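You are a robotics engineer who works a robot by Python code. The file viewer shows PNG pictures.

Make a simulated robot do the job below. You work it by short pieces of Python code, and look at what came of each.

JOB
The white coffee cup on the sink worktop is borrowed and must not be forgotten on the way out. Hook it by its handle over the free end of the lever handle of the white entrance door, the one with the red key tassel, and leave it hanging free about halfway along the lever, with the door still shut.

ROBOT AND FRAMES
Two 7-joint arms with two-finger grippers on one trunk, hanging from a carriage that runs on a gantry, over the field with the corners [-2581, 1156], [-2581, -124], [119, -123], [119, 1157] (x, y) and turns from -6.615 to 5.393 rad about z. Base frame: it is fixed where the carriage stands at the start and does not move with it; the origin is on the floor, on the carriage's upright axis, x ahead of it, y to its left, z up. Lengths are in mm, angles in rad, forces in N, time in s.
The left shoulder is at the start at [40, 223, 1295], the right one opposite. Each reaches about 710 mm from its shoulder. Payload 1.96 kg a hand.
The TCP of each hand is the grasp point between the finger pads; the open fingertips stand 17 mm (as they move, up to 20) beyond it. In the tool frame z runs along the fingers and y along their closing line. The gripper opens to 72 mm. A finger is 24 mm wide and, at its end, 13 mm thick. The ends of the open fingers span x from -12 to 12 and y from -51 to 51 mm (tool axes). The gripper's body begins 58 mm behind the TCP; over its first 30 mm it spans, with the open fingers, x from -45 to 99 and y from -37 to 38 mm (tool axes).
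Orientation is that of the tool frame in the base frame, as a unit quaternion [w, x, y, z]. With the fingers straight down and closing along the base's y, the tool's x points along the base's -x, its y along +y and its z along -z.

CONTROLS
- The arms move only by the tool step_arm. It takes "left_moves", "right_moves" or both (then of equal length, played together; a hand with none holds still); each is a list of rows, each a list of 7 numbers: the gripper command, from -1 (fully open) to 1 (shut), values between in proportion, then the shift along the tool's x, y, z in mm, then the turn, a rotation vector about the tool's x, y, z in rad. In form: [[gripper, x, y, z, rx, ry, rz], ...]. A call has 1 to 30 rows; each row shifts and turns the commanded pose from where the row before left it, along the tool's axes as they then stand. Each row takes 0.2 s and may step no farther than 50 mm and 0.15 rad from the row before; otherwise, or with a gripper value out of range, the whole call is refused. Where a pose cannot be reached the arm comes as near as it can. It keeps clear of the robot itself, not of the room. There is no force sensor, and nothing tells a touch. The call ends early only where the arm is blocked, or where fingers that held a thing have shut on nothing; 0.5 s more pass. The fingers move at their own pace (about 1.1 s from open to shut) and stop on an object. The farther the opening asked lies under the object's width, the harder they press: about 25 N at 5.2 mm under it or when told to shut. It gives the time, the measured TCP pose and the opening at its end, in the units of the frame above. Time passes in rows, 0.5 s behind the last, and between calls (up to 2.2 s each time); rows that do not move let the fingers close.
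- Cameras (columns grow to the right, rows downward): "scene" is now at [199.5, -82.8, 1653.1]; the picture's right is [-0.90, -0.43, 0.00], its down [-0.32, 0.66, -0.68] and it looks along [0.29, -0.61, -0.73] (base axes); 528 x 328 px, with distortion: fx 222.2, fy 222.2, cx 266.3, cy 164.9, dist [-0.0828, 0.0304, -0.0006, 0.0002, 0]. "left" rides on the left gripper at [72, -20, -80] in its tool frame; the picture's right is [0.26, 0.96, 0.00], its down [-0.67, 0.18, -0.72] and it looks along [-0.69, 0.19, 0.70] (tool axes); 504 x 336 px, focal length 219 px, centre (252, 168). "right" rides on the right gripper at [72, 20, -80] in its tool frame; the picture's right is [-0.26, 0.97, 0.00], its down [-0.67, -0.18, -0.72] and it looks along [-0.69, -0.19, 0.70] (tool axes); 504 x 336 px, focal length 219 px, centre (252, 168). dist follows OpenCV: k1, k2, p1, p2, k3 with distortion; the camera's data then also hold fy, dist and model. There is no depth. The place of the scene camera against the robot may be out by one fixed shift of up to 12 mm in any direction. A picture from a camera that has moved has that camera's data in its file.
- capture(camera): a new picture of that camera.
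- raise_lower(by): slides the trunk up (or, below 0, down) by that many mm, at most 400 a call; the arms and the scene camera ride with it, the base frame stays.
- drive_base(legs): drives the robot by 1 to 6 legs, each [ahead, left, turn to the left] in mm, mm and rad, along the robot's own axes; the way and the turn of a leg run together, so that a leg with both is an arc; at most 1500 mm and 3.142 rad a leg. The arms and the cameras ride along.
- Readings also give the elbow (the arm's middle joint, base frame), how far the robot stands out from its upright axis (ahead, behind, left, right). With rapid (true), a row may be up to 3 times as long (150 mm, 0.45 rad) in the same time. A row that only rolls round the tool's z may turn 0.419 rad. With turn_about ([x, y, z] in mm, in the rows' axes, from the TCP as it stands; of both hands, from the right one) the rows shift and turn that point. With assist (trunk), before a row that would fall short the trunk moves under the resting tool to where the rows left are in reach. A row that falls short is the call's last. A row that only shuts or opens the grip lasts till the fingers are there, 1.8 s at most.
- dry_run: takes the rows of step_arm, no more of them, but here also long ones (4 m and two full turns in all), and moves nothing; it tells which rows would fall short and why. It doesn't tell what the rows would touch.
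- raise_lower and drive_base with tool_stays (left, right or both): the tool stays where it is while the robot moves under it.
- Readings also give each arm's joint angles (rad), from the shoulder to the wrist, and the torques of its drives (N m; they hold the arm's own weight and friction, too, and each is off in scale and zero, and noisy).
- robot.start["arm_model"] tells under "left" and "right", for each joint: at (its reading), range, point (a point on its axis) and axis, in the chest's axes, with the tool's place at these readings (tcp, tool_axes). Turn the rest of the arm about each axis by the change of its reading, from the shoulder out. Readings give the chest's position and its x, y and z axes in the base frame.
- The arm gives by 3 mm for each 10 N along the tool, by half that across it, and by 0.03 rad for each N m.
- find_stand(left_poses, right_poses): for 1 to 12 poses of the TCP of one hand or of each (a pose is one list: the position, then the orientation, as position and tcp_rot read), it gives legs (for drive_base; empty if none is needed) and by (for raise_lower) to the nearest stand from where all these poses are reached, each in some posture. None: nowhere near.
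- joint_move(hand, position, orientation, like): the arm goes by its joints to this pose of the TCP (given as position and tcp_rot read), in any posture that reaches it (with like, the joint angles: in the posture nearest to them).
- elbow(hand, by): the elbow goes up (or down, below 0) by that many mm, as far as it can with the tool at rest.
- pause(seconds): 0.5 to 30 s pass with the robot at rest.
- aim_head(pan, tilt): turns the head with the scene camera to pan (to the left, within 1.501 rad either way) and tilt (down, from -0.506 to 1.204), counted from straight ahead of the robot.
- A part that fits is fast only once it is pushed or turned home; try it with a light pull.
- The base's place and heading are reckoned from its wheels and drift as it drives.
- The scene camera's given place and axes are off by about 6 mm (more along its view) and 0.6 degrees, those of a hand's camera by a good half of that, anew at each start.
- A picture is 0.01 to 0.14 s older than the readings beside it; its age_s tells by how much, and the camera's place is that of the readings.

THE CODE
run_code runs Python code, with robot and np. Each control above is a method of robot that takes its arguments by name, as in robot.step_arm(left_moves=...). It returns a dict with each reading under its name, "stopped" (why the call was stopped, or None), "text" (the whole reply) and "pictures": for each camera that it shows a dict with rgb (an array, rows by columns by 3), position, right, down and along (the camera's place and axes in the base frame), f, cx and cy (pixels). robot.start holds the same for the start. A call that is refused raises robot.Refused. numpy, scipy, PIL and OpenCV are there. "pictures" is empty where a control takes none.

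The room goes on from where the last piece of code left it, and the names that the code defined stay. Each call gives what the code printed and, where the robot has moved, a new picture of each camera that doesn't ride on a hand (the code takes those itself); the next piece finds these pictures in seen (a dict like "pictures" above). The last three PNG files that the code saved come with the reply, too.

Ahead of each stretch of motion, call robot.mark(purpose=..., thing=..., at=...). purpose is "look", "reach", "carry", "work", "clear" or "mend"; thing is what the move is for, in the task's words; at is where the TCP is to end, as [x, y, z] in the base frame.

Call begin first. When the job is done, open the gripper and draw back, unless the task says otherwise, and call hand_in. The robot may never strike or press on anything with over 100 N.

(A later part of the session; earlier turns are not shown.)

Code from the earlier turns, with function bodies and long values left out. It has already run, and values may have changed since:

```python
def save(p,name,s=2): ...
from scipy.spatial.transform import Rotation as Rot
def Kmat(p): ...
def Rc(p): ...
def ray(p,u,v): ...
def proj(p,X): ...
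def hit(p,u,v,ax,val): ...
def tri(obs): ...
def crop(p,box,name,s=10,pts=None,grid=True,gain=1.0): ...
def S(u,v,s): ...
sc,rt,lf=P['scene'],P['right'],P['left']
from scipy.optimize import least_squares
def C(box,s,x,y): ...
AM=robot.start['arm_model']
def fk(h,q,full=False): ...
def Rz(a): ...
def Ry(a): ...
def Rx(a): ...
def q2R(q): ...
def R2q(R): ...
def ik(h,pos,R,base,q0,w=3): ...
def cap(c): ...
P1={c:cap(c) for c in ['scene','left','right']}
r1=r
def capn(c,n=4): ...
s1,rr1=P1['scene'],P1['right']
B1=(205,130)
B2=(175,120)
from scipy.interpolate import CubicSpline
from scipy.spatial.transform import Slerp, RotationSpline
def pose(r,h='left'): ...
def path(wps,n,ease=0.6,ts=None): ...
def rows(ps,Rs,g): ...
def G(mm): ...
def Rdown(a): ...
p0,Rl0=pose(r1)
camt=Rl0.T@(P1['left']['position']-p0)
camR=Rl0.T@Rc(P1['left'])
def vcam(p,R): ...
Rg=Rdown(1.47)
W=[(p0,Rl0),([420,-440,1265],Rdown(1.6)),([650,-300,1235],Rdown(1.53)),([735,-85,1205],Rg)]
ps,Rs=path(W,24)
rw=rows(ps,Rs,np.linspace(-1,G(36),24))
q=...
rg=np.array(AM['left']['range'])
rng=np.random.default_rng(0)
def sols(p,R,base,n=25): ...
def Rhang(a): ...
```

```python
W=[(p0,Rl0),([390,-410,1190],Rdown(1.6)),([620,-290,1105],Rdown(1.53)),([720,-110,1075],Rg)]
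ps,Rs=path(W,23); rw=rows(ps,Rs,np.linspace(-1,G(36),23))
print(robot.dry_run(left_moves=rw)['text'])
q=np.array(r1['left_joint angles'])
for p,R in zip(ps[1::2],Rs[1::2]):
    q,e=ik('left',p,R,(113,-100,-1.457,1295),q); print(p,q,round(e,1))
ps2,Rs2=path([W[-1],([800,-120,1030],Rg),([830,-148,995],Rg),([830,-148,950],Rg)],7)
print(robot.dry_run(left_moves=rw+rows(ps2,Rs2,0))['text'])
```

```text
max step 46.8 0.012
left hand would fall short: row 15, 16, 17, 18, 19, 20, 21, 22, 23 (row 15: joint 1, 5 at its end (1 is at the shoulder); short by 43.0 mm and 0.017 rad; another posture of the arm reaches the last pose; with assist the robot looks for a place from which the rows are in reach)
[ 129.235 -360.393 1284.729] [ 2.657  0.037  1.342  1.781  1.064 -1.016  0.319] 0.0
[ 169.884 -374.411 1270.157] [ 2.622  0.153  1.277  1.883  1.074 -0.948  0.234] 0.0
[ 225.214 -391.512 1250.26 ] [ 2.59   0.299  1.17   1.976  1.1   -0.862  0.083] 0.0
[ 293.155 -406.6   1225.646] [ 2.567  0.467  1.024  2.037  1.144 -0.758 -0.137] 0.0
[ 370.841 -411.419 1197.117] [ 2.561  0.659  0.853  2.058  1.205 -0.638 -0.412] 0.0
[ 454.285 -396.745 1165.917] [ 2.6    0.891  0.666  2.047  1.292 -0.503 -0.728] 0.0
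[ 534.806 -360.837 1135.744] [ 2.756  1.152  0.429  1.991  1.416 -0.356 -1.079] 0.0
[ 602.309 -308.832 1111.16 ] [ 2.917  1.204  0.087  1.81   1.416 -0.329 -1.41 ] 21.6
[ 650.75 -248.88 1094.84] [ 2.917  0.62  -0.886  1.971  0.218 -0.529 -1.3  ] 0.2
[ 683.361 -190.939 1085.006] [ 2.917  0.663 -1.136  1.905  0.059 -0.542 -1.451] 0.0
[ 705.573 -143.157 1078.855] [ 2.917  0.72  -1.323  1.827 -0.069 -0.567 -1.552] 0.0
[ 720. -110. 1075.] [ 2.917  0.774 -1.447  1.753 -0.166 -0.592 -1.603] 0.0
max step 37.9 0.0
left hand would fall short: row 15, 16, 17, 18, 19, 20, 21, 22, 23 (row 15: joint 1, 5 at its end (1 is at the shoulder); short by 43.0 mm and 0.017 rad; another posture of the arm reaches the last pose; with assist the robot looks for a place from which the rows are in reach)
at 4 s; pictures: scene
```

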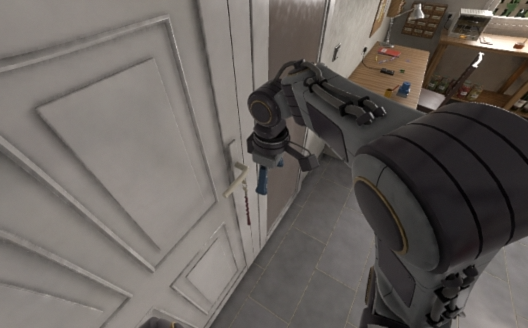

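```python
base1=(113,-100,-1.457,1295)
pA=[750,-115,1045]
sols(pA,Rg,base1,40)
def fkb(q,base,h='left'):
    T,R,pts=fk(h,q,True); M=Rz(base[2]); o=np.array([base[0],base[1],base[3]]); return M@T+o,M@R,[M@p+o for p in pts]
qs=np.array(r1['left_joint angles'])
qA,e=ik('left',pA,Rg,base1,[2.3,1.2,-.7,1.2,0,-.8,-1.5]); print(qA,e)
for t in np.linspace(0,1,9):
    T,R,pts=fkb(qs+(qA-qs)*t,base1); print(T.round(),R[:,2],R[:,0],pts[3].round(),pts[5].round())
d=robot.dry_run(left_moves=rw[:5]); print(d)
```

```text
[ 1.722  0.912 -1.505  1.302 -1.416 -0.138 -0.865] [ 576. -225. 1314.] 0.05
   [ 2.103  0.909 -1.454  1.422 -1.067 -0.392 -1.057] [ 574. -209. 1363.] 0.4
   [ 2.431  0.91  -1.423  1.504 -0.704 -0.535 -1.267] [ 571. -182. 1397.] 0.54
   [ 2.72   0.92  -1.396  1.549 -0.343 -0.606 -1.475] [ 568. -149. 1417.] 0.25
   [ 1.349  2.004  1.588  1.303  1.416 -0.138 -2.475] [ 576.   -5. 1314.] 0.05
   [-0.871  2.233  1.703  1.468 -0.889 -0.474 -1.161] [ 572. -197. 1381.] 0.28
   [-0.495  2.225  1.738  1.541 -0.438 -0.593 -1.421] [ 569. -158. 1413.] 0.34
   [-0.1    2.191  1.771  1.563  0.078 -0.625 -1.715] [ 567. -107. 1423.] 0.37
[ 2.758  0.923 -1.392  1.553 -0.293 -0.611 -1.503] 0.08608250391272787
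[ 115. -355. 1289.] [ 0.  0. -1.] [-0.113  0.994  0.   ] [ 325. -240. 1524.] [ 115. -355. 1462.]
[ 185. -434. 1282.] [-0.055 -0.05  -0.997] [-0.109  0.993 -0.044] [ 359. -242. 1523.] [ 195. -425. 1454.]
[ 282. -489. 1268.] [-0.09  -0.106 -0.99 ] [-0.108  0.99  -0.096] [ 395. -240. 1518.] [ 298. -470. 1439.]
[ 395. -510. 1244.] [-0.102 -0.156 -0.982] [-0.106  0.984 -0.145] [ 432. -234. 1509.] [ 412. -483. 1414.]
[ 509. -493. 1209.] [-0.09  -0.19  -0.978] [-0.098  0.979 -0.181] [ 468. -223. 1496.] [ 525. -460. 1378.]
[ 612. -437. 1165.] [-0.062 -0.195 -0.979] [-0.078  0.979 -0.19 ] [ 500. -207. 1480.] [ 622. -404. 1334.]
[ 690. -349. 1117.] [-0.03  -0.166 -0.986] [-0.04   0.986 -0.164] [ 528. -188. 1461.] [ 695. -321. 1288.]
[ 737. -238. 1075.] [-0.005 -0.099 -0.995] [ 0.018  0.995 -0.099] [ 551. -166. 1440.] [ 738. -221. 1247.]
[ 750. -115. 1045.] [-0.  0. -1.] [0.101 0.995 0.   ] [ 568. -144. 1419.] [ 750. -115. 1218.]
{'stopped': None, 'text': 'every row is in reach', 'every row is in reach': '', 'pictures': {}}
at 4 s; pictures: scene
```

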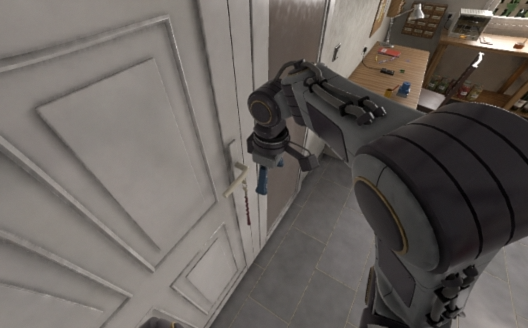

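```python
def jpath(q0,q1,base,n,ease=0.5):
    u=np.linspace(0,1,n+1); s=(1-ease)*u+ease*(1-np.cos(np.pi*u))/2
    F=[fkb(q0+(q1-q0)*t,base) for t in s]; return np.array([f[0] for f in F]),np.array([f[1] for f in F])
for pA,seed in [([750,-115,1045],[2.5,.9,-1.4,1.5,-.6,-.55,-1.3]),([750,-115,1045],[2.75,.9,-1.4,1.5,-.3,-.55,-1.5]),([780,-115,1030],[2.3,1.1,-1,1.2,-.4,-.7,-1.3])]:
    qA,e=ik('left',pA,Rg,base1,seed); print(qA)
    ps,Rs=jpath(qs,qA,base1,25); rw=rows(ps,Rs,np.linspace(-1,G(36),25))
    ps2,Rs2=path([(pA,Rg),([830,-148,995],Rg),([830,-148,950],Rg)],5)
    print(robot.dry_run(left_moves=rw+rows(ps2,Rs2,0))['text'])
```

```text
[ 2.508  0.911 -1.416  1.519 -0.611 -0.559 -1.321]
max step 52.0 0.033
max step 37.1 0.0
every row is in reach
[ 2.746  0.922 -1.393  1.552 -0.309 -0.609 -1.494]
max step 51.1 0.032
max step 37.1 0.0
every row is in reach
[ 2.513  1.041 -1.354  1.308 -0.561 -0.649 -1.302]
max step 55.7 0.045
max step 28.2 0.0
every row is in reach
at 4 s; pictures: scene
```

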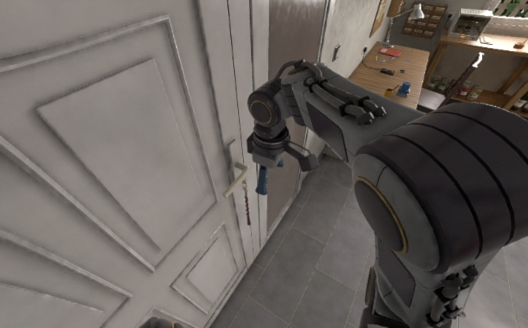

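```python
pA=[742,-105,1035]
qA,e=ik('left',pA,Rg,base1,[2.5,.9,-1.4,1.5,-.6,-.55,-1.3])
ps,Rs=jpath(qs,qA,base1,27); rw=rows(ps,Rs,np.linspace(-1,G(36),27))
d=robot.dry_run(left_moves=rw)['text']; print(d)
if d.startswith('every'):
    robot.mark(purpose='reach',thing='white coffee cup',at=[830,-148,950])
    r=r2=robot.step_arm(left_moves=rw); print(r['text'])
    L2=capn('left'); save(L2,'a.png',3)
```

```text
max step 48.2 0.03
every row is in reach
clock: 9.9
left_position: [741.6, -104.6, 1036.3]
left_tcp_rot: [0.0, 0.741, 0.671, 0.0]
left_opening: 36.9
left_joint angles: [2.733, 0.93, -1.421, 1.59, -0.339, -0.56, -1.503]
left_joint torques: [1.05, -15.24, -0.61, -2.34, 0.08, -0.09, -0.05]
left_elbow: [573.0, -147.4, 1414.8]
right_position: [-207.7, -456.7, 1285.5]
right_tcp_rot: [0.0, 0.667, 0.745, 0.0]
right_opening: 72.0
right_joint angles: [2.861, -0.178, -0.838, 1.894, -0.731, -1.072, -0.133]
right_joint torques: [8.12, -2.39, -2.31, -5.08, -0.06, 0.11, 0.04]
right_elbow: [-69.4, -249.0, 1537.9]
left joints allow a turn about the tool's z of: [2.094, -4.538]
trunk travel left (down, up): [-778.0, 62.0]
robot x, y, heading: [111.5, -97.3, -1.457]
stands out: [363.0, 94.0, 668.0, 412.0]
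chest position: [113.2, -100.3, 1294.5]
chest axes: [[0.114, -0.9935, 0.0], [0.9935, 0.114, 0.0], [0.0, 0.0, 1.0]]
head pan, tilt: [-1.126, 0.82]
at 10 s; pictures: scene, a.png
```

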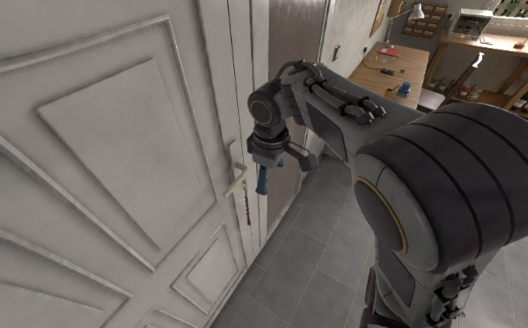

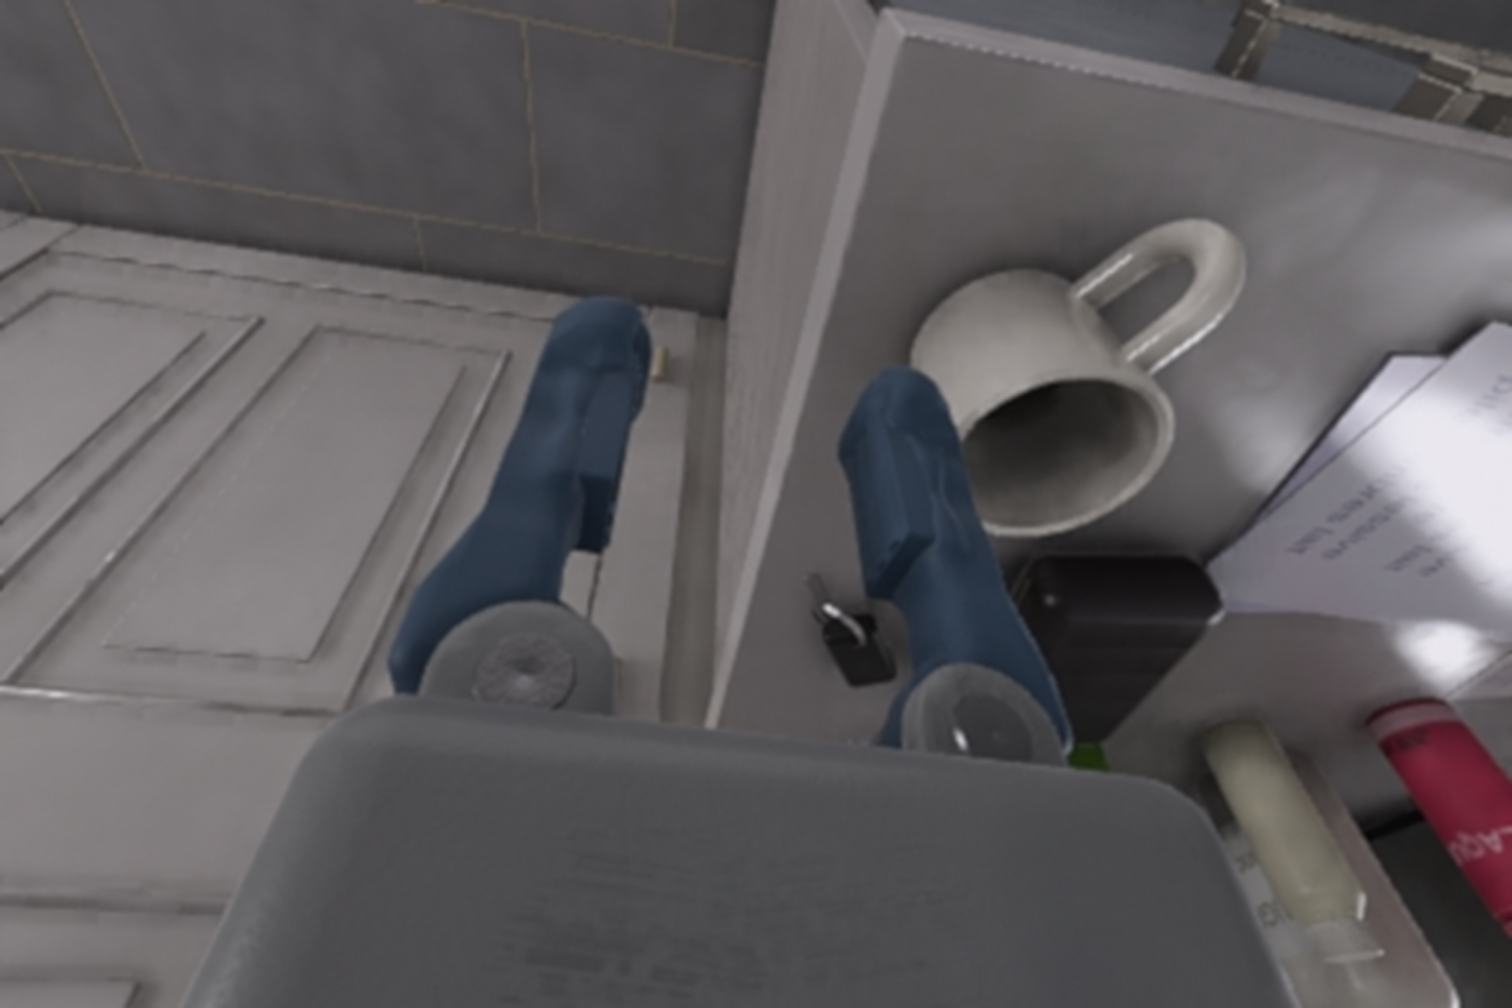

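```python
crop(L2,(295,65,425,185),'a.png',9,gain=1.4)
print(L2['position'])
print(tri([(sc,*S(318,792,3)),(rt,*S(781,322,2)),(lf,*S(401,372,2)),(L2,*S(903,36,3))]))
```

```text
[ 729.1  -31.2 1115.6]
(array([779.431, -65.676, 902.584]), [11.398083514159945, 1.663486574366467, 7.020167125077254, 6.477889948335828])
at 10 s; pictures: a.png
```

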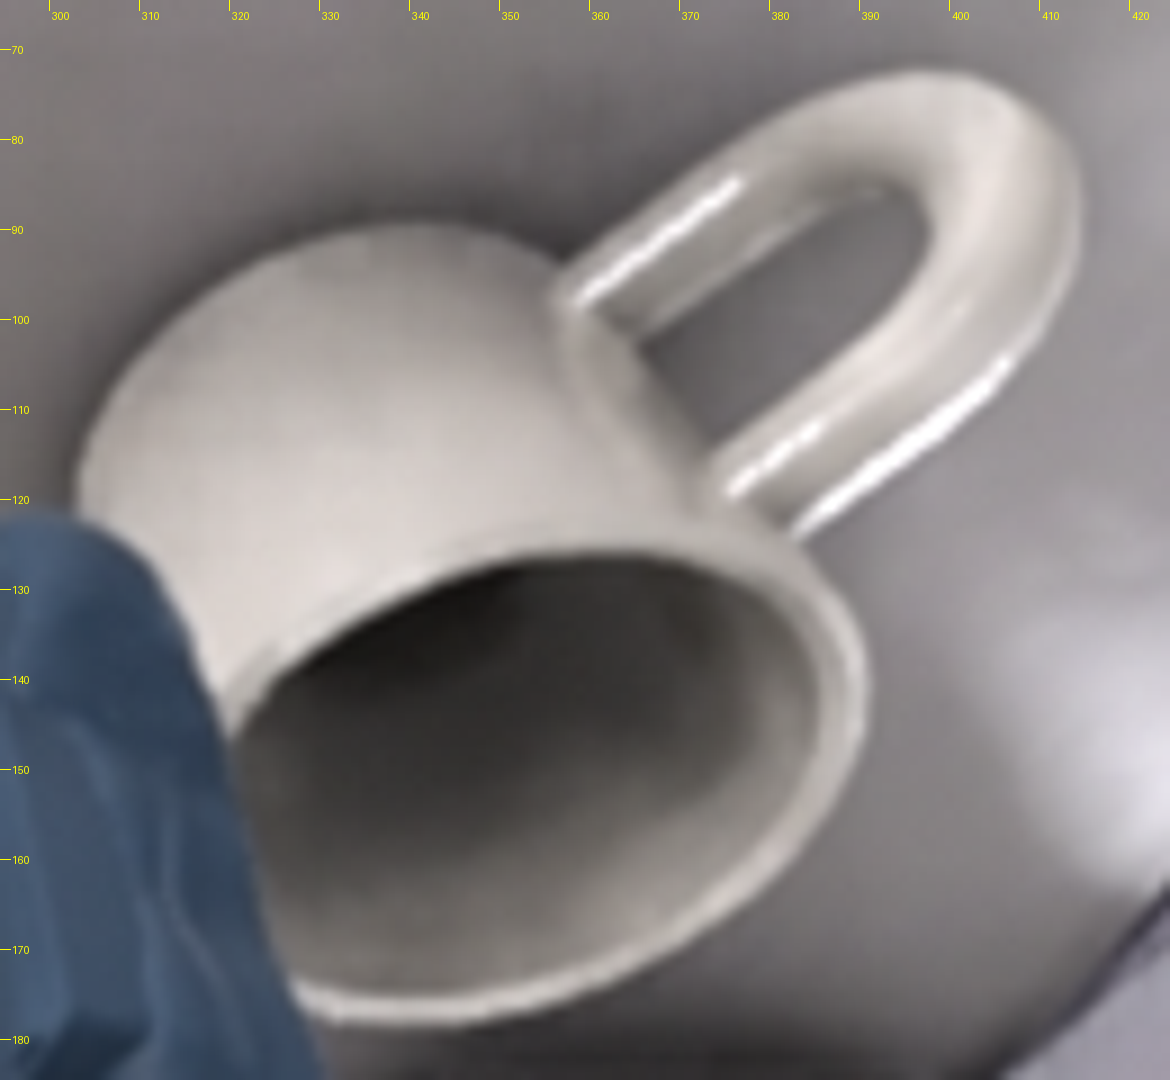

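```python
def CC(box,s,l): return [C(box,s,*q) for q in l]
bx=(295,65)
O2=dict(rim=CC(bx,9,[(830,578),(860,635),(871,690),(858,760),(822,830),(770,885),(700,938),(620,982),(520,1015),(420,1027),(330,1020),
   (245,722),(290,672),(360,622),(440,584),(520,562),(600,551),(680,558),(750,585)]),
 handle=CC(bx,9,[(580,258),(650,205),(720,152),(790,108),(860,80),(930,70),(990,83),(1045,120),(1077,170),(1083,230),(1062,295),(1015,362),(950,425),(880,477),(815,525),
   (665,328),(730,282),(800,232),(850,203),(890,194),(920,208),(930,240),(912,285),(870,332),(800,390),(730,445)]),
 wall=CC(bx,9,[(645,352),(680,405),(708,450)]))
def hcurve(a,n=40):
    # cup frame: x toward handle, z up, origin rim centre; a=(ztop,zbot,xout,ax)
    zt,zb,xo,ax=a; t=np.linspace(-np.pi/2,np.pi/2,n); zc=(zt+zb)/2; b=(zt-zb)/2
    arc=np.c_[xo-ax+ax*np.cos(t),0*t,zc+b*np.sin(t)]
    return np.r_[[[28,0,zb]],arc,[[28,0,zt]]]
def raydist(o,d,Pn):
    A=Pn-o; A=A-np.outer(A@d,d); a=A[:-1]; e=A[1:]-a
    t=np.clip(-(a*e).sum(1)/np.maximum((e*e).sum(1),1e-9),0,1); return np.linalg.norm(a+e*t[:,None],axis=1).min()
tt=np.linspace(0,2*np.pi,121)
def cupres(p,O,c,Rm,sh):
    Rr,tw,tr=sh[:3]; res=[]
    rim=c+np.c_[Rr*np.cos(tt),Rr*np.sin(tt),0*tt]@Rm.T; H=c+hcurve(sh[3:7])@Rm.T; ax=c+np.array([[0,0,100.],[0,0,-200]])@Rm.T
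    for q in O.get('rim',[]): res.append(raydist(*ray(p,*q),rim)-tw)
    for q in O.get('handle',[]): res.append(raydist(*ray(p,*q),H)-tr)
    for q in O.get('wall',[]): res.append(raydist(*ray(p,*q),ax)-Rr-tw)
    return np.array(res)
for z in [960,970,980]:
    c0=hit(L2,353,151,2,z)
    f=least_squares(lambda a:cupres(L2,O2,np.array([a[0],a[1],z]),Rz(a[2]),a[3:]),[c0[0],c0[1],1.35,33,2,5,-12,-52,70,20])
    print(z,f.x,np.std(f.fun))
```

```text
960 [ 844.226 -153.155    2.327   33.534    1.537    0.001  155.665  102.462  165.267   -2.582] 0.30603348236860906
970 [ 836.832 -145.32     2.329   31.38     1.435    0.178  145.554  101.974  113.059  -68.723] 0.28635760178081365
980 [ 829.428 -137.48     2.327   29.224    1.339    0.001  135.611   96.613  144.274   -1.968] 0.26669754447127736
at 10 s; pictures: none, as the robot has not moved
```

```python
lo=[25,1,3,-20,-70,50,8];hi=[45,4,8,-3,-30,90,40]
for z in [955,960,965,970]:
    c0=hit(L2,353,151,2,z); best=None
    for ph in [1.0,1.15,1.3,1.45]:
        f=least_squares(lambda a:cupres(L2,O2,np.array([a[0],a[1],z]),Rz(a[2]),a[3:]),[c0[0],c0[1],ph,33,1.5,4.5,-12,-50,68,20],bounds=([0,-500,.8]+lo,[1000,0,1.8]+hi))
        if best is None or f.cost<best.cost: best=f
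    print(z,best.x,np.std(best.fun))
```

```text
955 [ 847.923 -157.069    1.083   34.61     1.587    6.117  -15.714  -56.631   69.862   19.197] 0.3779653738443855
960 [ 844.224 -153.151    1.083   33.532    1.538    5.926  -15.225  -54.867   67.687   18.599] 0.3661980832525015
965 [ 840.524 -149.232    1.083   32.455    1.488    5.736  -14.736  -53.105   65.512   18.002] 0.3544307927166902
970 [ 836.327 -145.052    1.013   31.298    1.712    5.092  -16.654  -54.331   72.503   40.   ] 1.266138649873192
at 10 s; pictures: none, as the robot has not moved
```

```python
cc=np.array([844.2,-153.2,960]); ph=1.09; sh=np.array([33.53,1.54,5.93,-15.2,-54.9,67.7,18.6])
Rg=Rdown(ph); gp=cc-Rg[:,1]*33.5
Hc=cc+hcurve(sh[3:],7)@Rz(ph).T
for p in [gp+[0,0,38],gp+[0,0,-12],gp+[-3,6,38]]: print(p,proj(vcam(p,Rg),Hc).round().tolist())
pB=gp+[-3,6,38]
ps,Rs=path([pose(r),(pB,Rg)],6); rw=rows(ps,Rs,G(36))
d=robot.dry_run(left_moves=rw+[[0,0,0,50,0,0,0]])['text']; print(d)
if d.startswith('every'):
    robot.mark(purpose='reach',thing='white coffee cup',at=(gp+[0,0,-10]).tolist())
    r=r3=robot.step_arm(left_moves=rw); print(r['text'])
    L3=capn('left'); save(L3,'a.png',3)
```

```text
[ 814.498 -137.707  998.   ] [[304.0, 55.0], [317.0, 22.0], [325.0, 7.0], [333.0, -5.0], [340.0, -7.0], [343.0, 2.0], [340.0, 20.0], [332.0, 41.0], [314.0, 78.0]]
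[ 814.498 -137.707  948.   ] [[318.0, 86.0], [337.0, 47.0], [349.0, 28.0], [363.0, 15.0], [376.0, 13.0], [383.0, 27.0], [378.0, 53.0], [365.0, 81.0], [336.0, 126.0]]
[ 811.498 -131.707  998.   ] [[308.0, 62.0], [322.0, 31.0], [329.0, 16.0], [338.0, 6.0], [345.0, 4.0], [348.0, 14.0], [345.0, 31.0], [337.0, 51.0], [319.0, 86.0]]
max step 18.2 0.083
every row is in reach
clock: 11.6
left_position: [811.1, -132.2, 996.9]
left_tcp_rot: [0.0, 0.856, 0.517, -0.003]
left_opening: 36.9
left_joint angles: [2.417, 1.223, -1.086, 1.025, -0.375, -0.78, -1.733]
left_joint torques: [2.03, -14.35, -0.3, -3.01, 0.06, -0.01, 0.02]
left_elbow: [595.3, -138.7, 1334.5]
right_position: [-207.7, -456.7, 1285.5]
right_tcp_rot: [0.0, 0.667, 0.745, 0.0]
right_opening: 72.0
right_joint angles: [2.859, -0.178, -0.838, 1.894, -0.731, -1.07, -0.133]
right_joint torques: [8.02, -1.97, -2.08, -4.93, -0.05, 0.08, 0.01]
right_elbow: [-69.4, -249.0, 1537.9]
left joints allow a turn about the tool's z of: [2.094, -5.411]
trunk travel left (down, up): [-778.0, 62.0]
robot x, y, heading: [111.5, -97.3, -1.457]
stands out: [363.0, 94.0, 738.0, 412.0]
chest position: [113.2, -100.3, 1294.6]
chest axes: [[0.114, -0.9935, 0.0], [0.9935, 0.114, 0.0], [0.0, 0.0, 1.0]]
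head pan, tilt: [-1.126, 0.82]
at 12 s; pictures: scene, a.png
```

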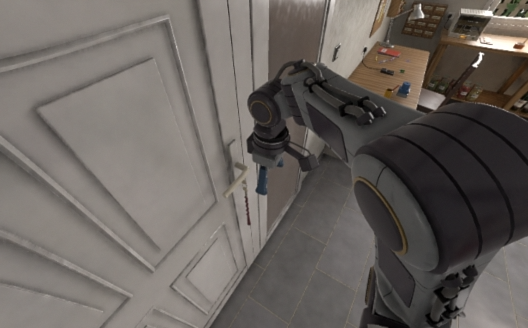

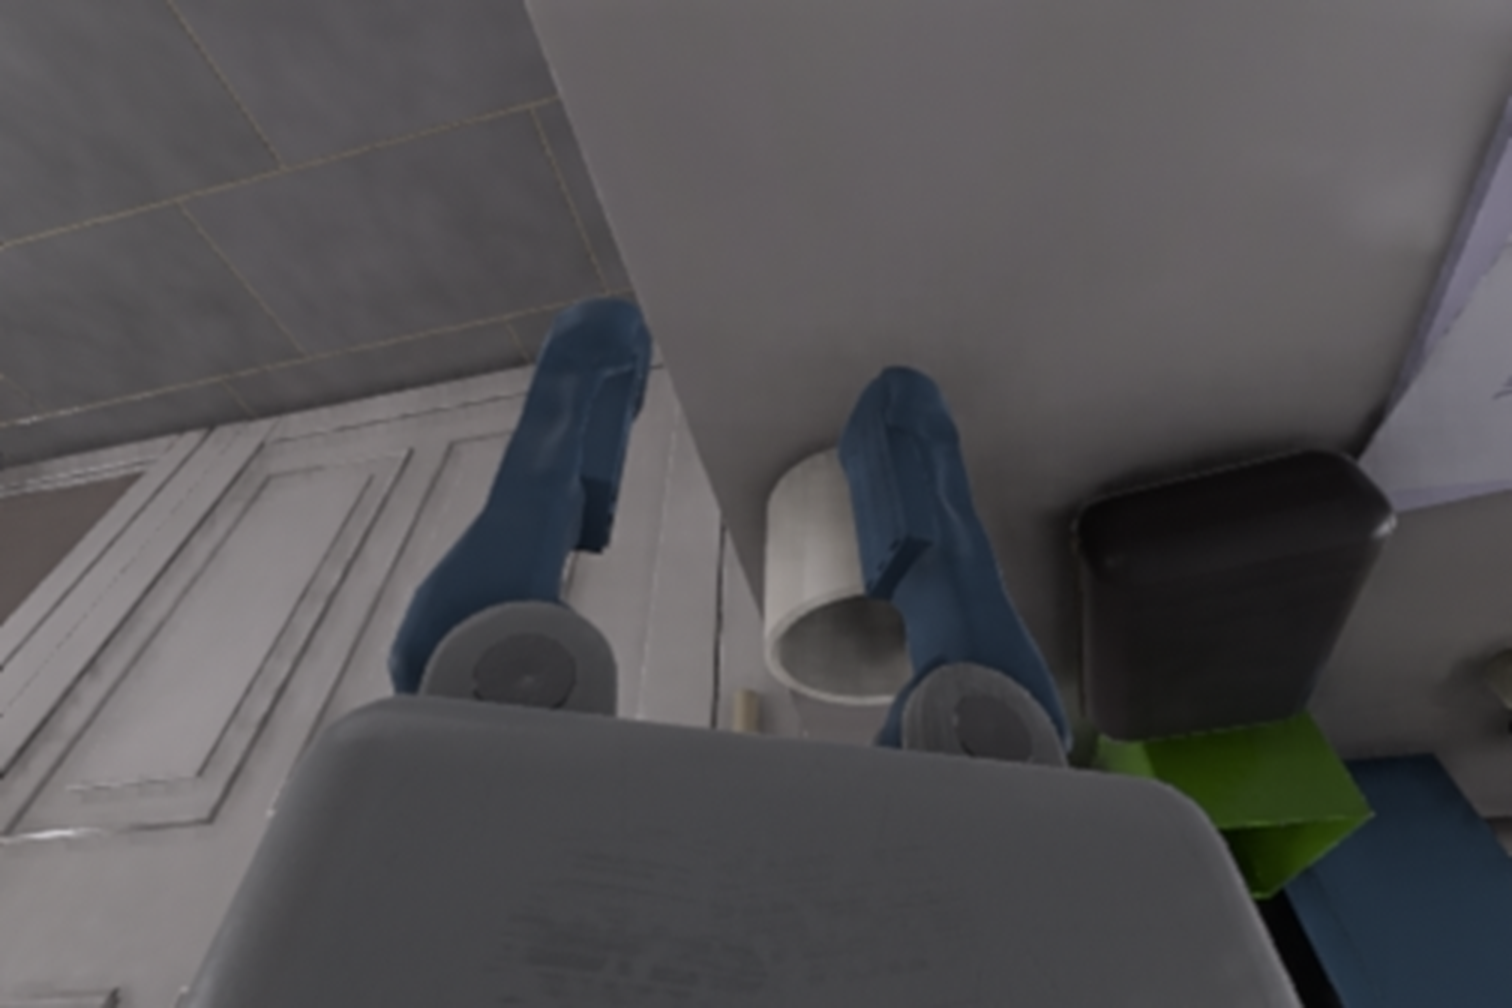

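```python
L3b=capn('left',6)
print(np.abs(L3b['rgb']-L3['rgb']).mean())
crop(L3b,(235,130,355,255),'a.png',9,gain=1.6)
for z in [950,960,970]:
    X=np.array([hit(L3b,*S(*q,3),2,z) for q in [(767,645),(785,612),(820,594),(780,680),(820,698),(870,704)]])[:,:2]
    f=least_squares(lambda a:np.linalg.norm(X-a[:2],axis=1)-a[2],[*X.mean(0),35]); print(z,f.x)
print('key before',hit(L2,*S(858,650,3),2,900),proj(L3b,[hit(L2,*S(858,650,3),2,900),hit(L2,*S(815,578,3),2,895)]))
print('case corner',tri([(L2,*S(1215,617,3)),(L3b,*S(1387,526,3))]))
print('paper corner',hit(L2,*S(1391,354,3),2,895),proj(L3b,hit(L2,*S(1391,354,3),2,895)))
```

```text
0.5283251514340304
950 [ 827.198 -266.01    40.527]
960 [ 827.333 -249.499   37.313]
970 [ 827.468 -232.987   34.099]
key before [ 846.74  -362.081  900.   ] [[306.77  219.301]
 [275.034 197.584]]
case corner (array([1001.801, -264.606,  925.07 ]), [0.38655180915060444, 0.38655180915089643])
paper corner [ 995.282 -129.624  895.   ] [[511.581  14.256]]
at 12 s; pictures: a.png
```

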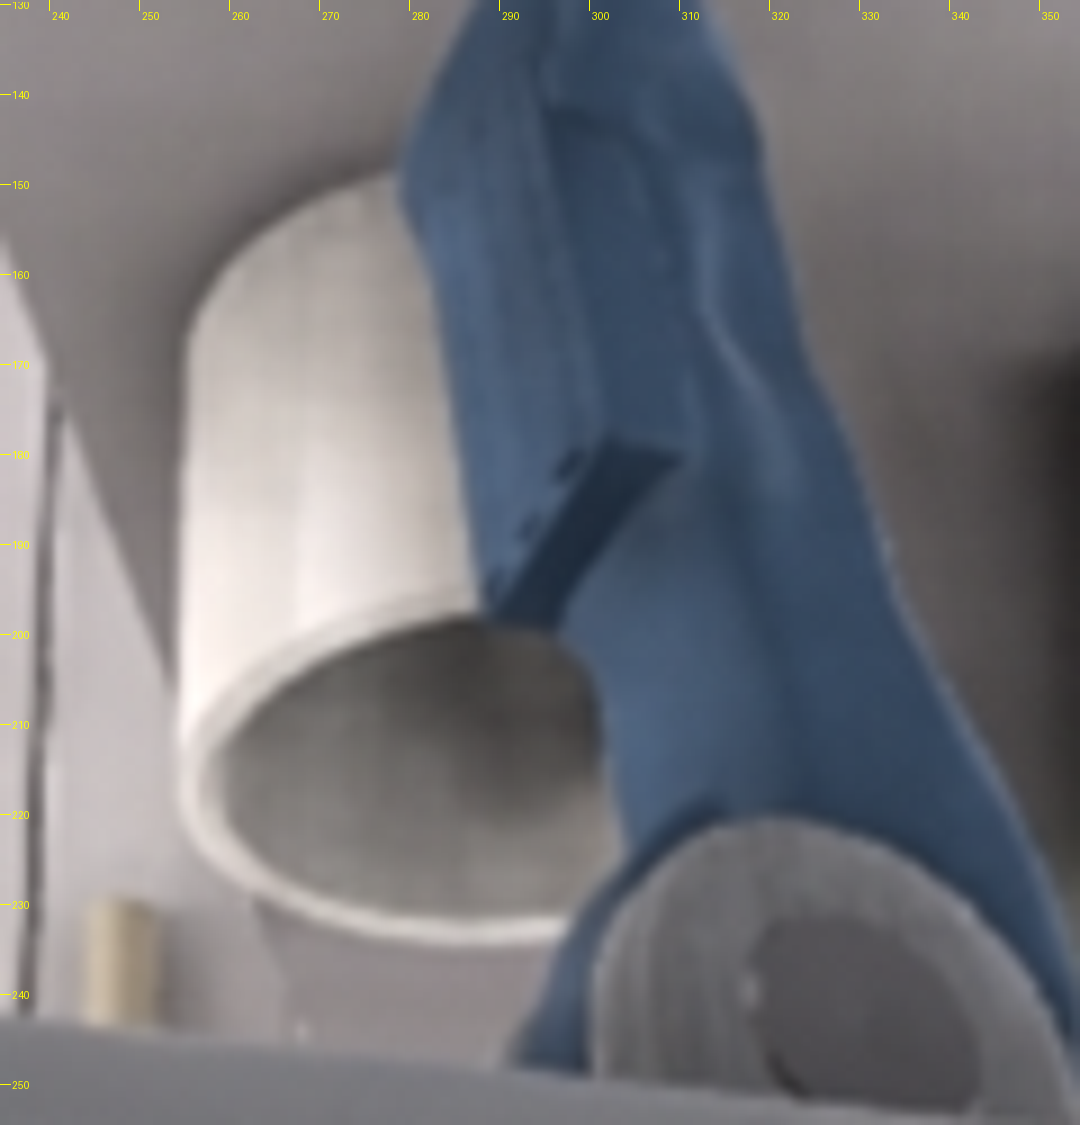

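```python
bx=(235,130)
O3=dict(rim=CC(bx,9,[(180,800),(200,850),(250,892),(320,925),(400,944),(470,949),(540,944),
  (222,775),(245,725),(290,680),(350,643),(420,619),(470,613)]),
  wall=CC(bx,9,[(185,380),(183,480),(181,580),(179,680)]))
bot3=CC(bx,9,[(190,325),(215,275),(260,232),(320,195),(385,172)])
bot2=CC((295,65),9,[(78,490),(95,420),(135,355),(200,295),(270,250),(345,228),(420,221),(490,232),(550,257)])
def botres(p,pts,c,R): 
    cir=c+np.c_[R*np.cos(tt),R*np.sin(tt),0*tt]
    return np.array([np.linalg.norm(hit(p,*q,2,c[2])[:2]-c[:2])-R for q in pts])
def fa(a,z):
    c2=np.array([a[0],a[1],z]); c3=np.array([a[10],a[11],z]); s=a[3:10]
    k=150/(1100-z)
    return k*np.r_[cupres(L2,O2,c2,Rz(a[2]),s),cupres(L3b,O3,c3,np.eye(3),s),.5*botres(L2,bot2,c2-[0,0,a[12]],a[13]),.5*botres(L3b,bot3,c3-[0,0,a[12]],a[13])]
for z in [950,960,965,970,975,980]:
    c0=hit(L2,353,151,2,z); c1=hit(L3b,287,213,2,z)
    f=least_squares(fa,[c0[0],c0[1],1.1,*sh,c1[0],c1[1],70,34],args=(z,),bounds=([0,-500,.8]+lo+[0,-500,30,20],[1000,0,1.8]+hi+[1000,0,120,50]))
    print(z,f.x,np.sqrt(np.mean(f.fun**2)))
# worktop height from the side edge seen in both left pictures
for z in [880,890,900,910]:
    print(z,hit(L2,*S(903,40,3),2,z),hit(L2,*S(720,722,3),2,z),hit(L3b,*S(527,3,3),2,z),hit(L3b,*S(750,585,3),2,z))
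```

```text
950 [ 851.35  -161.14     1.084   35.871    1.815    6.3    -16.005  -58.149   72.282   19.772  824.347 -265.768   70.624   35.249] 0.47362269421039227
960 [ 843.881 -153.16     1.084   33.62     1.741    5.914  -14.874  -54.435   67.826   18.56   825.403 -249.357   64.476   33.587] 0.410618158540757
965 [ 840.142 -149.172    1.084   32.499    1.707    5.721  -14.303  -52.571   65.602   17.953  825.942 -241.148   61.382   32.773] 0.38825231698694884
970 [ 837.663 -147.178    1.17    32.663    1.       4.936  -11.622  -48.207   73.221   40.     827.177 -234.681   59.515   33.14 ] 1.1896544664000996
975 [ 833.994 -143.408    1.2     31.812    1.       4.978  -11.894  -43.025   73.03     8.003  827.856 -227.137   57.064   32.331] 1.4117348058173453
980 [ 830.188 -139.497    1.2     30.787    1.       4.804  -11.427  -41.432   70.665    8.     828.202 -219.609   54.732   31.301] 1.414437736344536
880 [778.869 -66.271 880.   ] [ 780.585 -510.277  880.   ] [768.177 -74.352 880.   ] [ 769.484 -309.344  880.   ]
890 [776.757 -64.782 890.   ] [ 778.4   -489.943  890.   ] [771.274 -73.508 890.   ] [ 772.514 -296.517  890.   ]
900 [774.644 -63.293 900.   ] [ 776.215 -469.608  900.   ] [774.37  -72.664 900.   ] [ 775.543 -283.689  900.   ]
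910 [772.532 -61.805 910.   ] [ 774.029 -449.274  910.   ] [777.467 -71.82  910.   ] [ 778.573 -270.862  910.   ]
at 12 s; pictures: none, as the robot has not moved
```

```python
cc=np.array([825.7,-244.5,963]); sh=np.array([32.95,1.72,5.8,-14.5,-53.3,66.5,18.2])
for a in [0.6,0.85,1.09,1.35,1.6]: print(a,proj(L3b,cc+hcurve(sh[3:],5)@Rz(a).T).round().tolist())
gp=cc-Rg[:,1]*33
pB=gp+Rg[:,0]*14+[0,0,37]
ps,Rs=path([pose(r),(pB,Rg)],5); rw=rows(ps,Rs,G(36))
d=robot.dry_run(left_moves=rw+[[0,-14,0,48,0,0,0]])['text']; print(d)
if d.startswith('every'):
    robot.mark(purpose='reach',thing='white coffee cup',at=(gp+[0,0,-10]).tolist())
    r=r4=robot.step_arm(left_moves=rw); print(r['text'])
    L4=capn('left'); save(L4,'a.png',3)
```

```text
0.6 [[305.0, 162.0], [322.0, 152.0], [334.0, 149.0], [343.0, 155.0], [342.0, 169.0], [331.0, 181.0], [312.0, 191.0]]
0.85 [[301.0, 159.0], [313.0, 146.0], [324.0, 141.0], [331.0, 147.0], [331.0, 162.0], [322.0, 176.0], [307.0, 188.0]]
1.09 [[295.0, 158.0], [303.0, 143.0], [310.0, 136.0], [316.0, 142.0], [316.0, 157.0], [311.0, 172.0], [301.0, 187.0]]
1.35 [[288.0, 157.0], [291.0, 142.0], [293.0, 135.0], [296.0, 139.0], [298.0, 155.0], [296.0, 171.0], [293.0, 186.0]]
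1.6 [[281.0, 158.0], [278.0, 143.0], [277.0, 136.0], [277.0, 141.0], [279.0, 157.0], [282.0, 172.0], [285.0, 187.0]]
max step 22.6 0.002
every row is in reach
clock: 13.1
left_position: [802.7, -216.4, 998.9]
left_tcp_rot: [0.0, 0.856, 0.518, 0.004]
left_opening: 36.9
left_joint angles: [2.201, 1.096, -0.761, 1.037, -0.248, -0.789, -1.646]
left_joint torques: [4.13, -10.96, -0.24, -3.07, 0.06, 0.02, -0.05]
left_elbow: [588.7, -176.8, 1336.6]
right_position: [-207.6, -456.7, 1285.6]
right_tcp_rot: [0.0, 0.667, 0.745, 0.0]
right_opening: 72.0
right_joint angles: [2.859, -0.178, -0.838, 1.894, -0.731, -1.07, -0.133]
right_joint torques: [8.48, -1.38, -2.18, -4.83, -0.07, 0.07, 0.04]
right_elbow: [-64.8, -252.4, 1540.4]
left joints allow a turn about the tool's z of: [2.443, -5.76]
trunk travel left (down, up): [-778.0, 62.0]
robot x, y, heading: [111.5, -97.3, -1.457]
stands out: [363.0, 94.0, 719.0, 412.0]
chest position: [113.2, -100.4, 1294.6]
chest axes: [[0.114, -0.9935, 0.0], [0.9935, 0.114, 0.0], [0.0, 0.0, 1.0]]
head pan, tilt: [-1.126, 0.82]
at 13 s; pictures: scene, a.png
```

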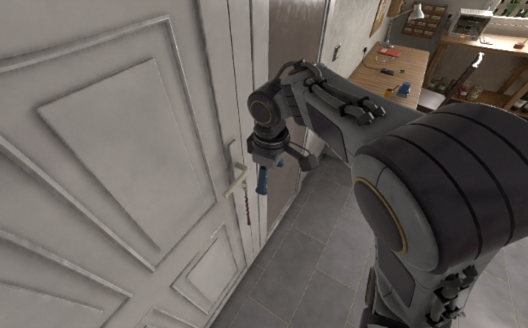

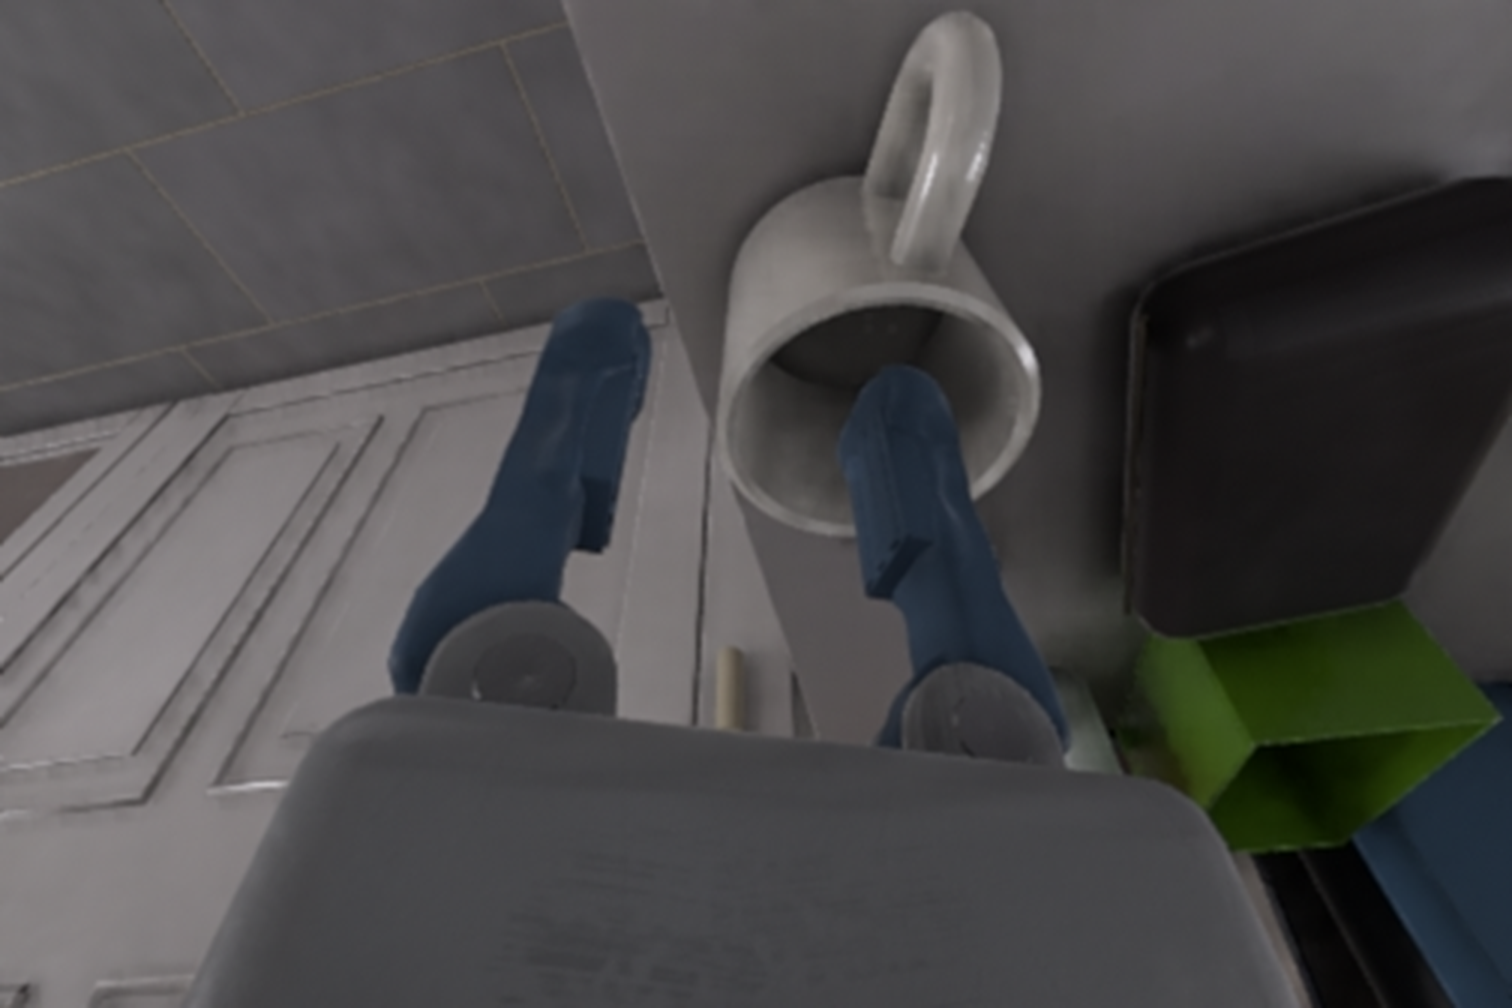

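```python
crop(L4,(230,0,360,100),'a.png',9,gain=1.6); crop(L4,(230,85,360,185),'b.png',9,gain=1.6)
```

```text
at 13 s; pictures: a.png, b.png
```

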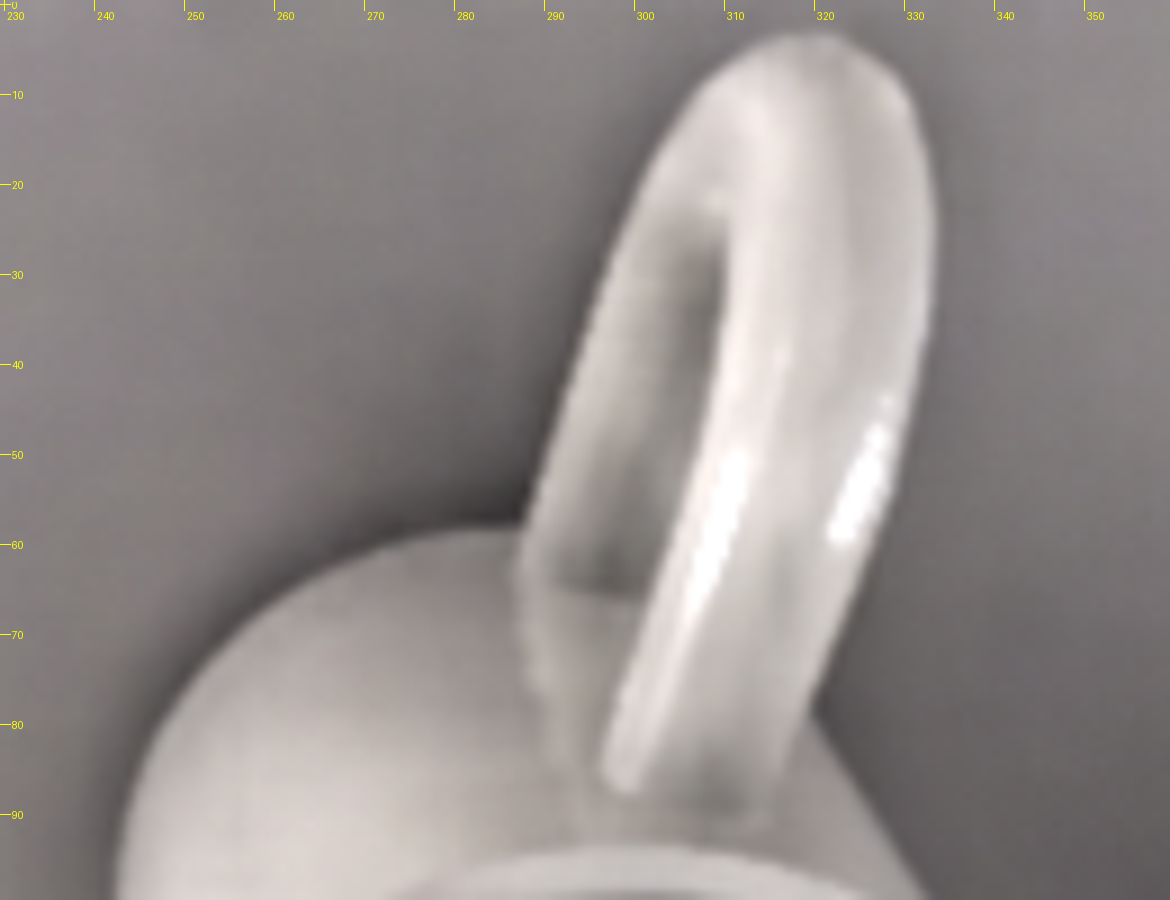

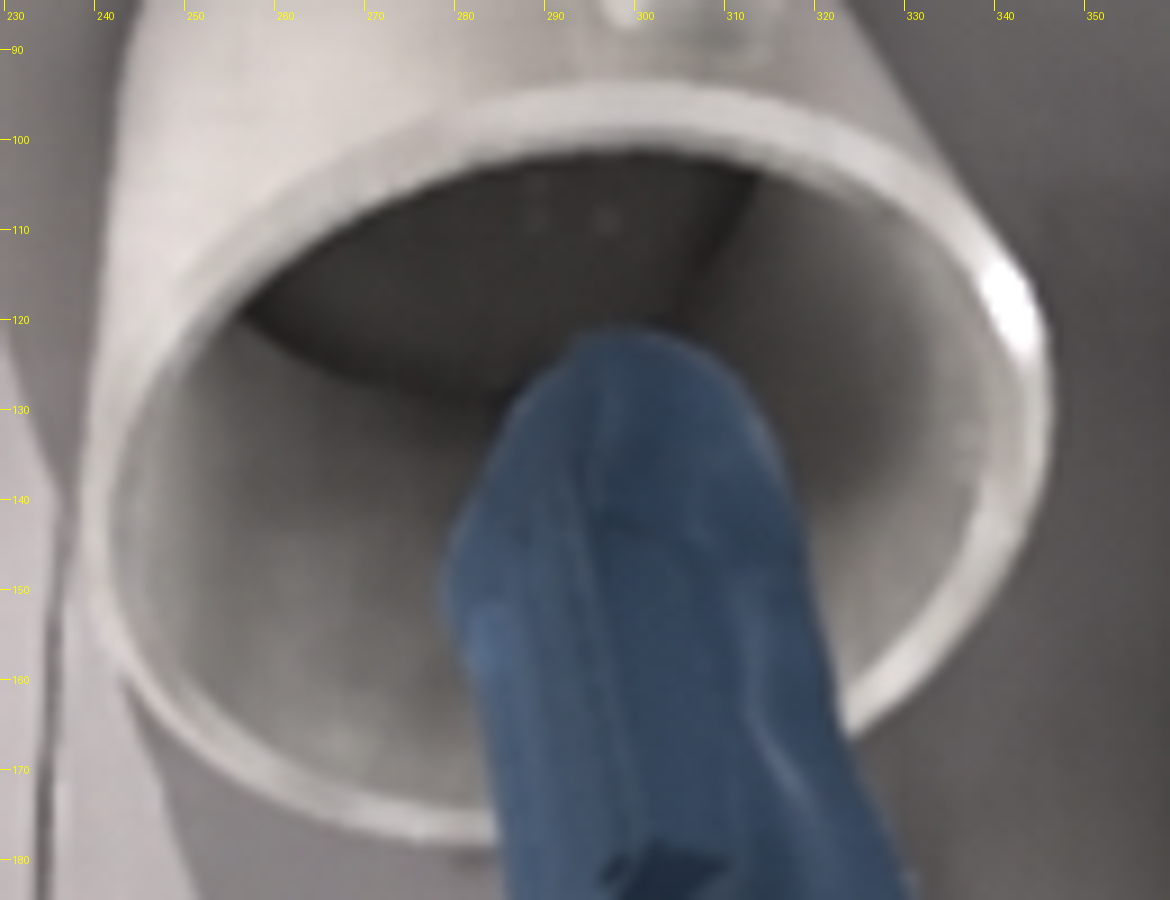

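```python
O4=dict(handle=CC((230,0),9,[(530,510),(565,400),(600,290),(640,190),(695,100),(755,50),(815,34),(870,58),(912,105),(934,190),(935,280),(917,400),(890,510),(850,610),(818,695),(615,705),(650,600),(685,500),(710,400),(726,290)]),
 rim=CC((230,85),9,[(1040,325),(1054,400),(1042,490),(1005,575),(940,660),(870,727),(480,846),(400,840),(310,815),(220,770),(150,712),(90,600),(79,520),(245,308),(320,240),(410,187),(510,158),(620,148),(730,160)]),
 wall=CC((230,85),9,[(116,130),(106,250),(92,380),(860,30),(910,108),(955,178)]))
bot4=CC((230,0),9,[(135,790),(165,715),(225,645),(300,585),(400,541),(490,525)])
def cupres(p,O,c,Rm,sh,px=True):
    Rr,tw,tr=sh[:3]; k=sh[7]; res=[]
    rim=np.c_[Rr*np.cos(tt),Rr*np.sin(tt),0*tt]; H=hcurve(sh[3:7]); ax=np.array([[0,0,100.],[0,0,-200]])
    def lr(q,ky=1):
        o,d=ray(p,*q); o=Rm.T@(o-c); d=Rm.T@d; o=o/[1,ky,1]; d=d/[1,ky,1]; return o,d/np.linalg.norm(d)
    for q in O.get('rim',[]): res.append(raydist(*lr(q),rim)-tw)
    for q in O.get('handle',[]): res.append((raydist(*lr(q,k),H)-tr)*(1+k)/2)
    for q in O.get('wall',[]): res.append(raydist(*lr(q),ax)-Rr-tw)
    return np.array(res)*(219/np.linalg.norm(c-p['position']) if px else 1)
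def fa(a):
    z=a[0]; c2=np.array([a[1],a[2],z]); c3=np.array([a[4],a[5],z]); s=a[7:15]; h=np.array([0,0,a[15]])
    return np.r_[cupres(L2,O2,c2,Rz(a[3]),s),cupres(L3b,O3,c3,Rz(a[6]),s),cupres(L4,O4,c3,Rz(a[6]),s),.5*botres(L2,bot2,c2-h,a[16]),.5*botres(L3b,bot3,c3-h,a[16]),.5*botres(L4,bot4,c3-h,a[16])]
f=least_squares(fa,[963,841.6,-150.8,1.085,825.7,-244.5,1.2,*sh[:7],1.2,62,33])
print(f.x,np.sqrt(np.mean(f.fun**2))); fit4=f.x
```

```text
[ 966.456  840.431 -150.302    1.069  826.668 -240.91     1.174   33.654    0.957    5.5    -16.798  -56.746   66.476   17.098    1.058   61.406   34.223] 0.6629390200044327
at 13 s; pictures: none, as the robot has not moved
```

```python
cc=np.array([826.7,-241.0,966.]); ph=1.174; sh=fit4[7:15]
Rg=Rdown(ph); gp=cc-Rg[:,1]*32.5+[0,0,-11]
pn,Rn=pose(r)
ps,Rs=path([(pn,Rn),(gp+Rg[:,0]*4+[0,0,25],Rdown(1.15)),(gp,Rg)],5); rw=rows(ps,Rs,G(30))
robot.mark(purpose='reach',thing='white coffee cup',at=gp.tolist())
r=r5=robot.step_arm(left_moves=rw); print(r['text'])
L5=capn('left')
def cuppts(c,Rm,s):
    return np.r_[c+np.c_[s[0]*np.cos(tt),s[0]*np.sin(tt),0*tt]@Rm.T,c+hcurve(s[3:7])@Rm.T]
crop(L5,(180,0,440,270),'a.png',4,pts=proj(L5,cuppts(cc,Rz(ph),sh)),gain=1.5)
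```

```text
max step 12.2 0.033
clock: 14.4
left_position: [797.0, -228.5, 955.7]
left_tcp_rot: [-0.002, 0.833, 0.554, -0.001]
left_opening: 30.2
left_joint angles: [1.909, 1.152, -0.45, 0.929, -0.19, -0.773, -1.569]
left_joint torques: [4.66, -5.75, -0.1, -3.16, -0.02, 0.0, -0.06]
left_elbow: [589.7, -182.8, 1302.4]
right_position: [-207.7, -456.7, 1285.6]
right_tcp_rot: [0.0, 0.667, 0.745, 0.0]
right_opening: 72.0
right_joint angles: [2.859, -0.178, -0.838, 1.894, -0.731, -1.07, -0.133]
right_joint torques: [8.25, -1.38, -2.15, -4.99, -0.05, 0.1, 0.0]
right_elbow: [-64.8, -252.4, 1540.4]
left joints allow a turn about the tool's z of: [2.269, -5.76]
trunk travel left (down, up): [-778.0, 62.0]
robot x, y, heading: [111.5, -97.3, -1.457]
stands out: [363.0, 94.0, 714.0, 412.0]
chest position: [113.2, -100.3, 1294.6]
chest axes: [[0.114, -0.9935, 0.0], [0.9935, 0.114, 0.0], [0.0, 0.0, 1.0]]
head pan, tilt: [-1.126, 0.82]
at 14 s; pictures: scene, a.png
```

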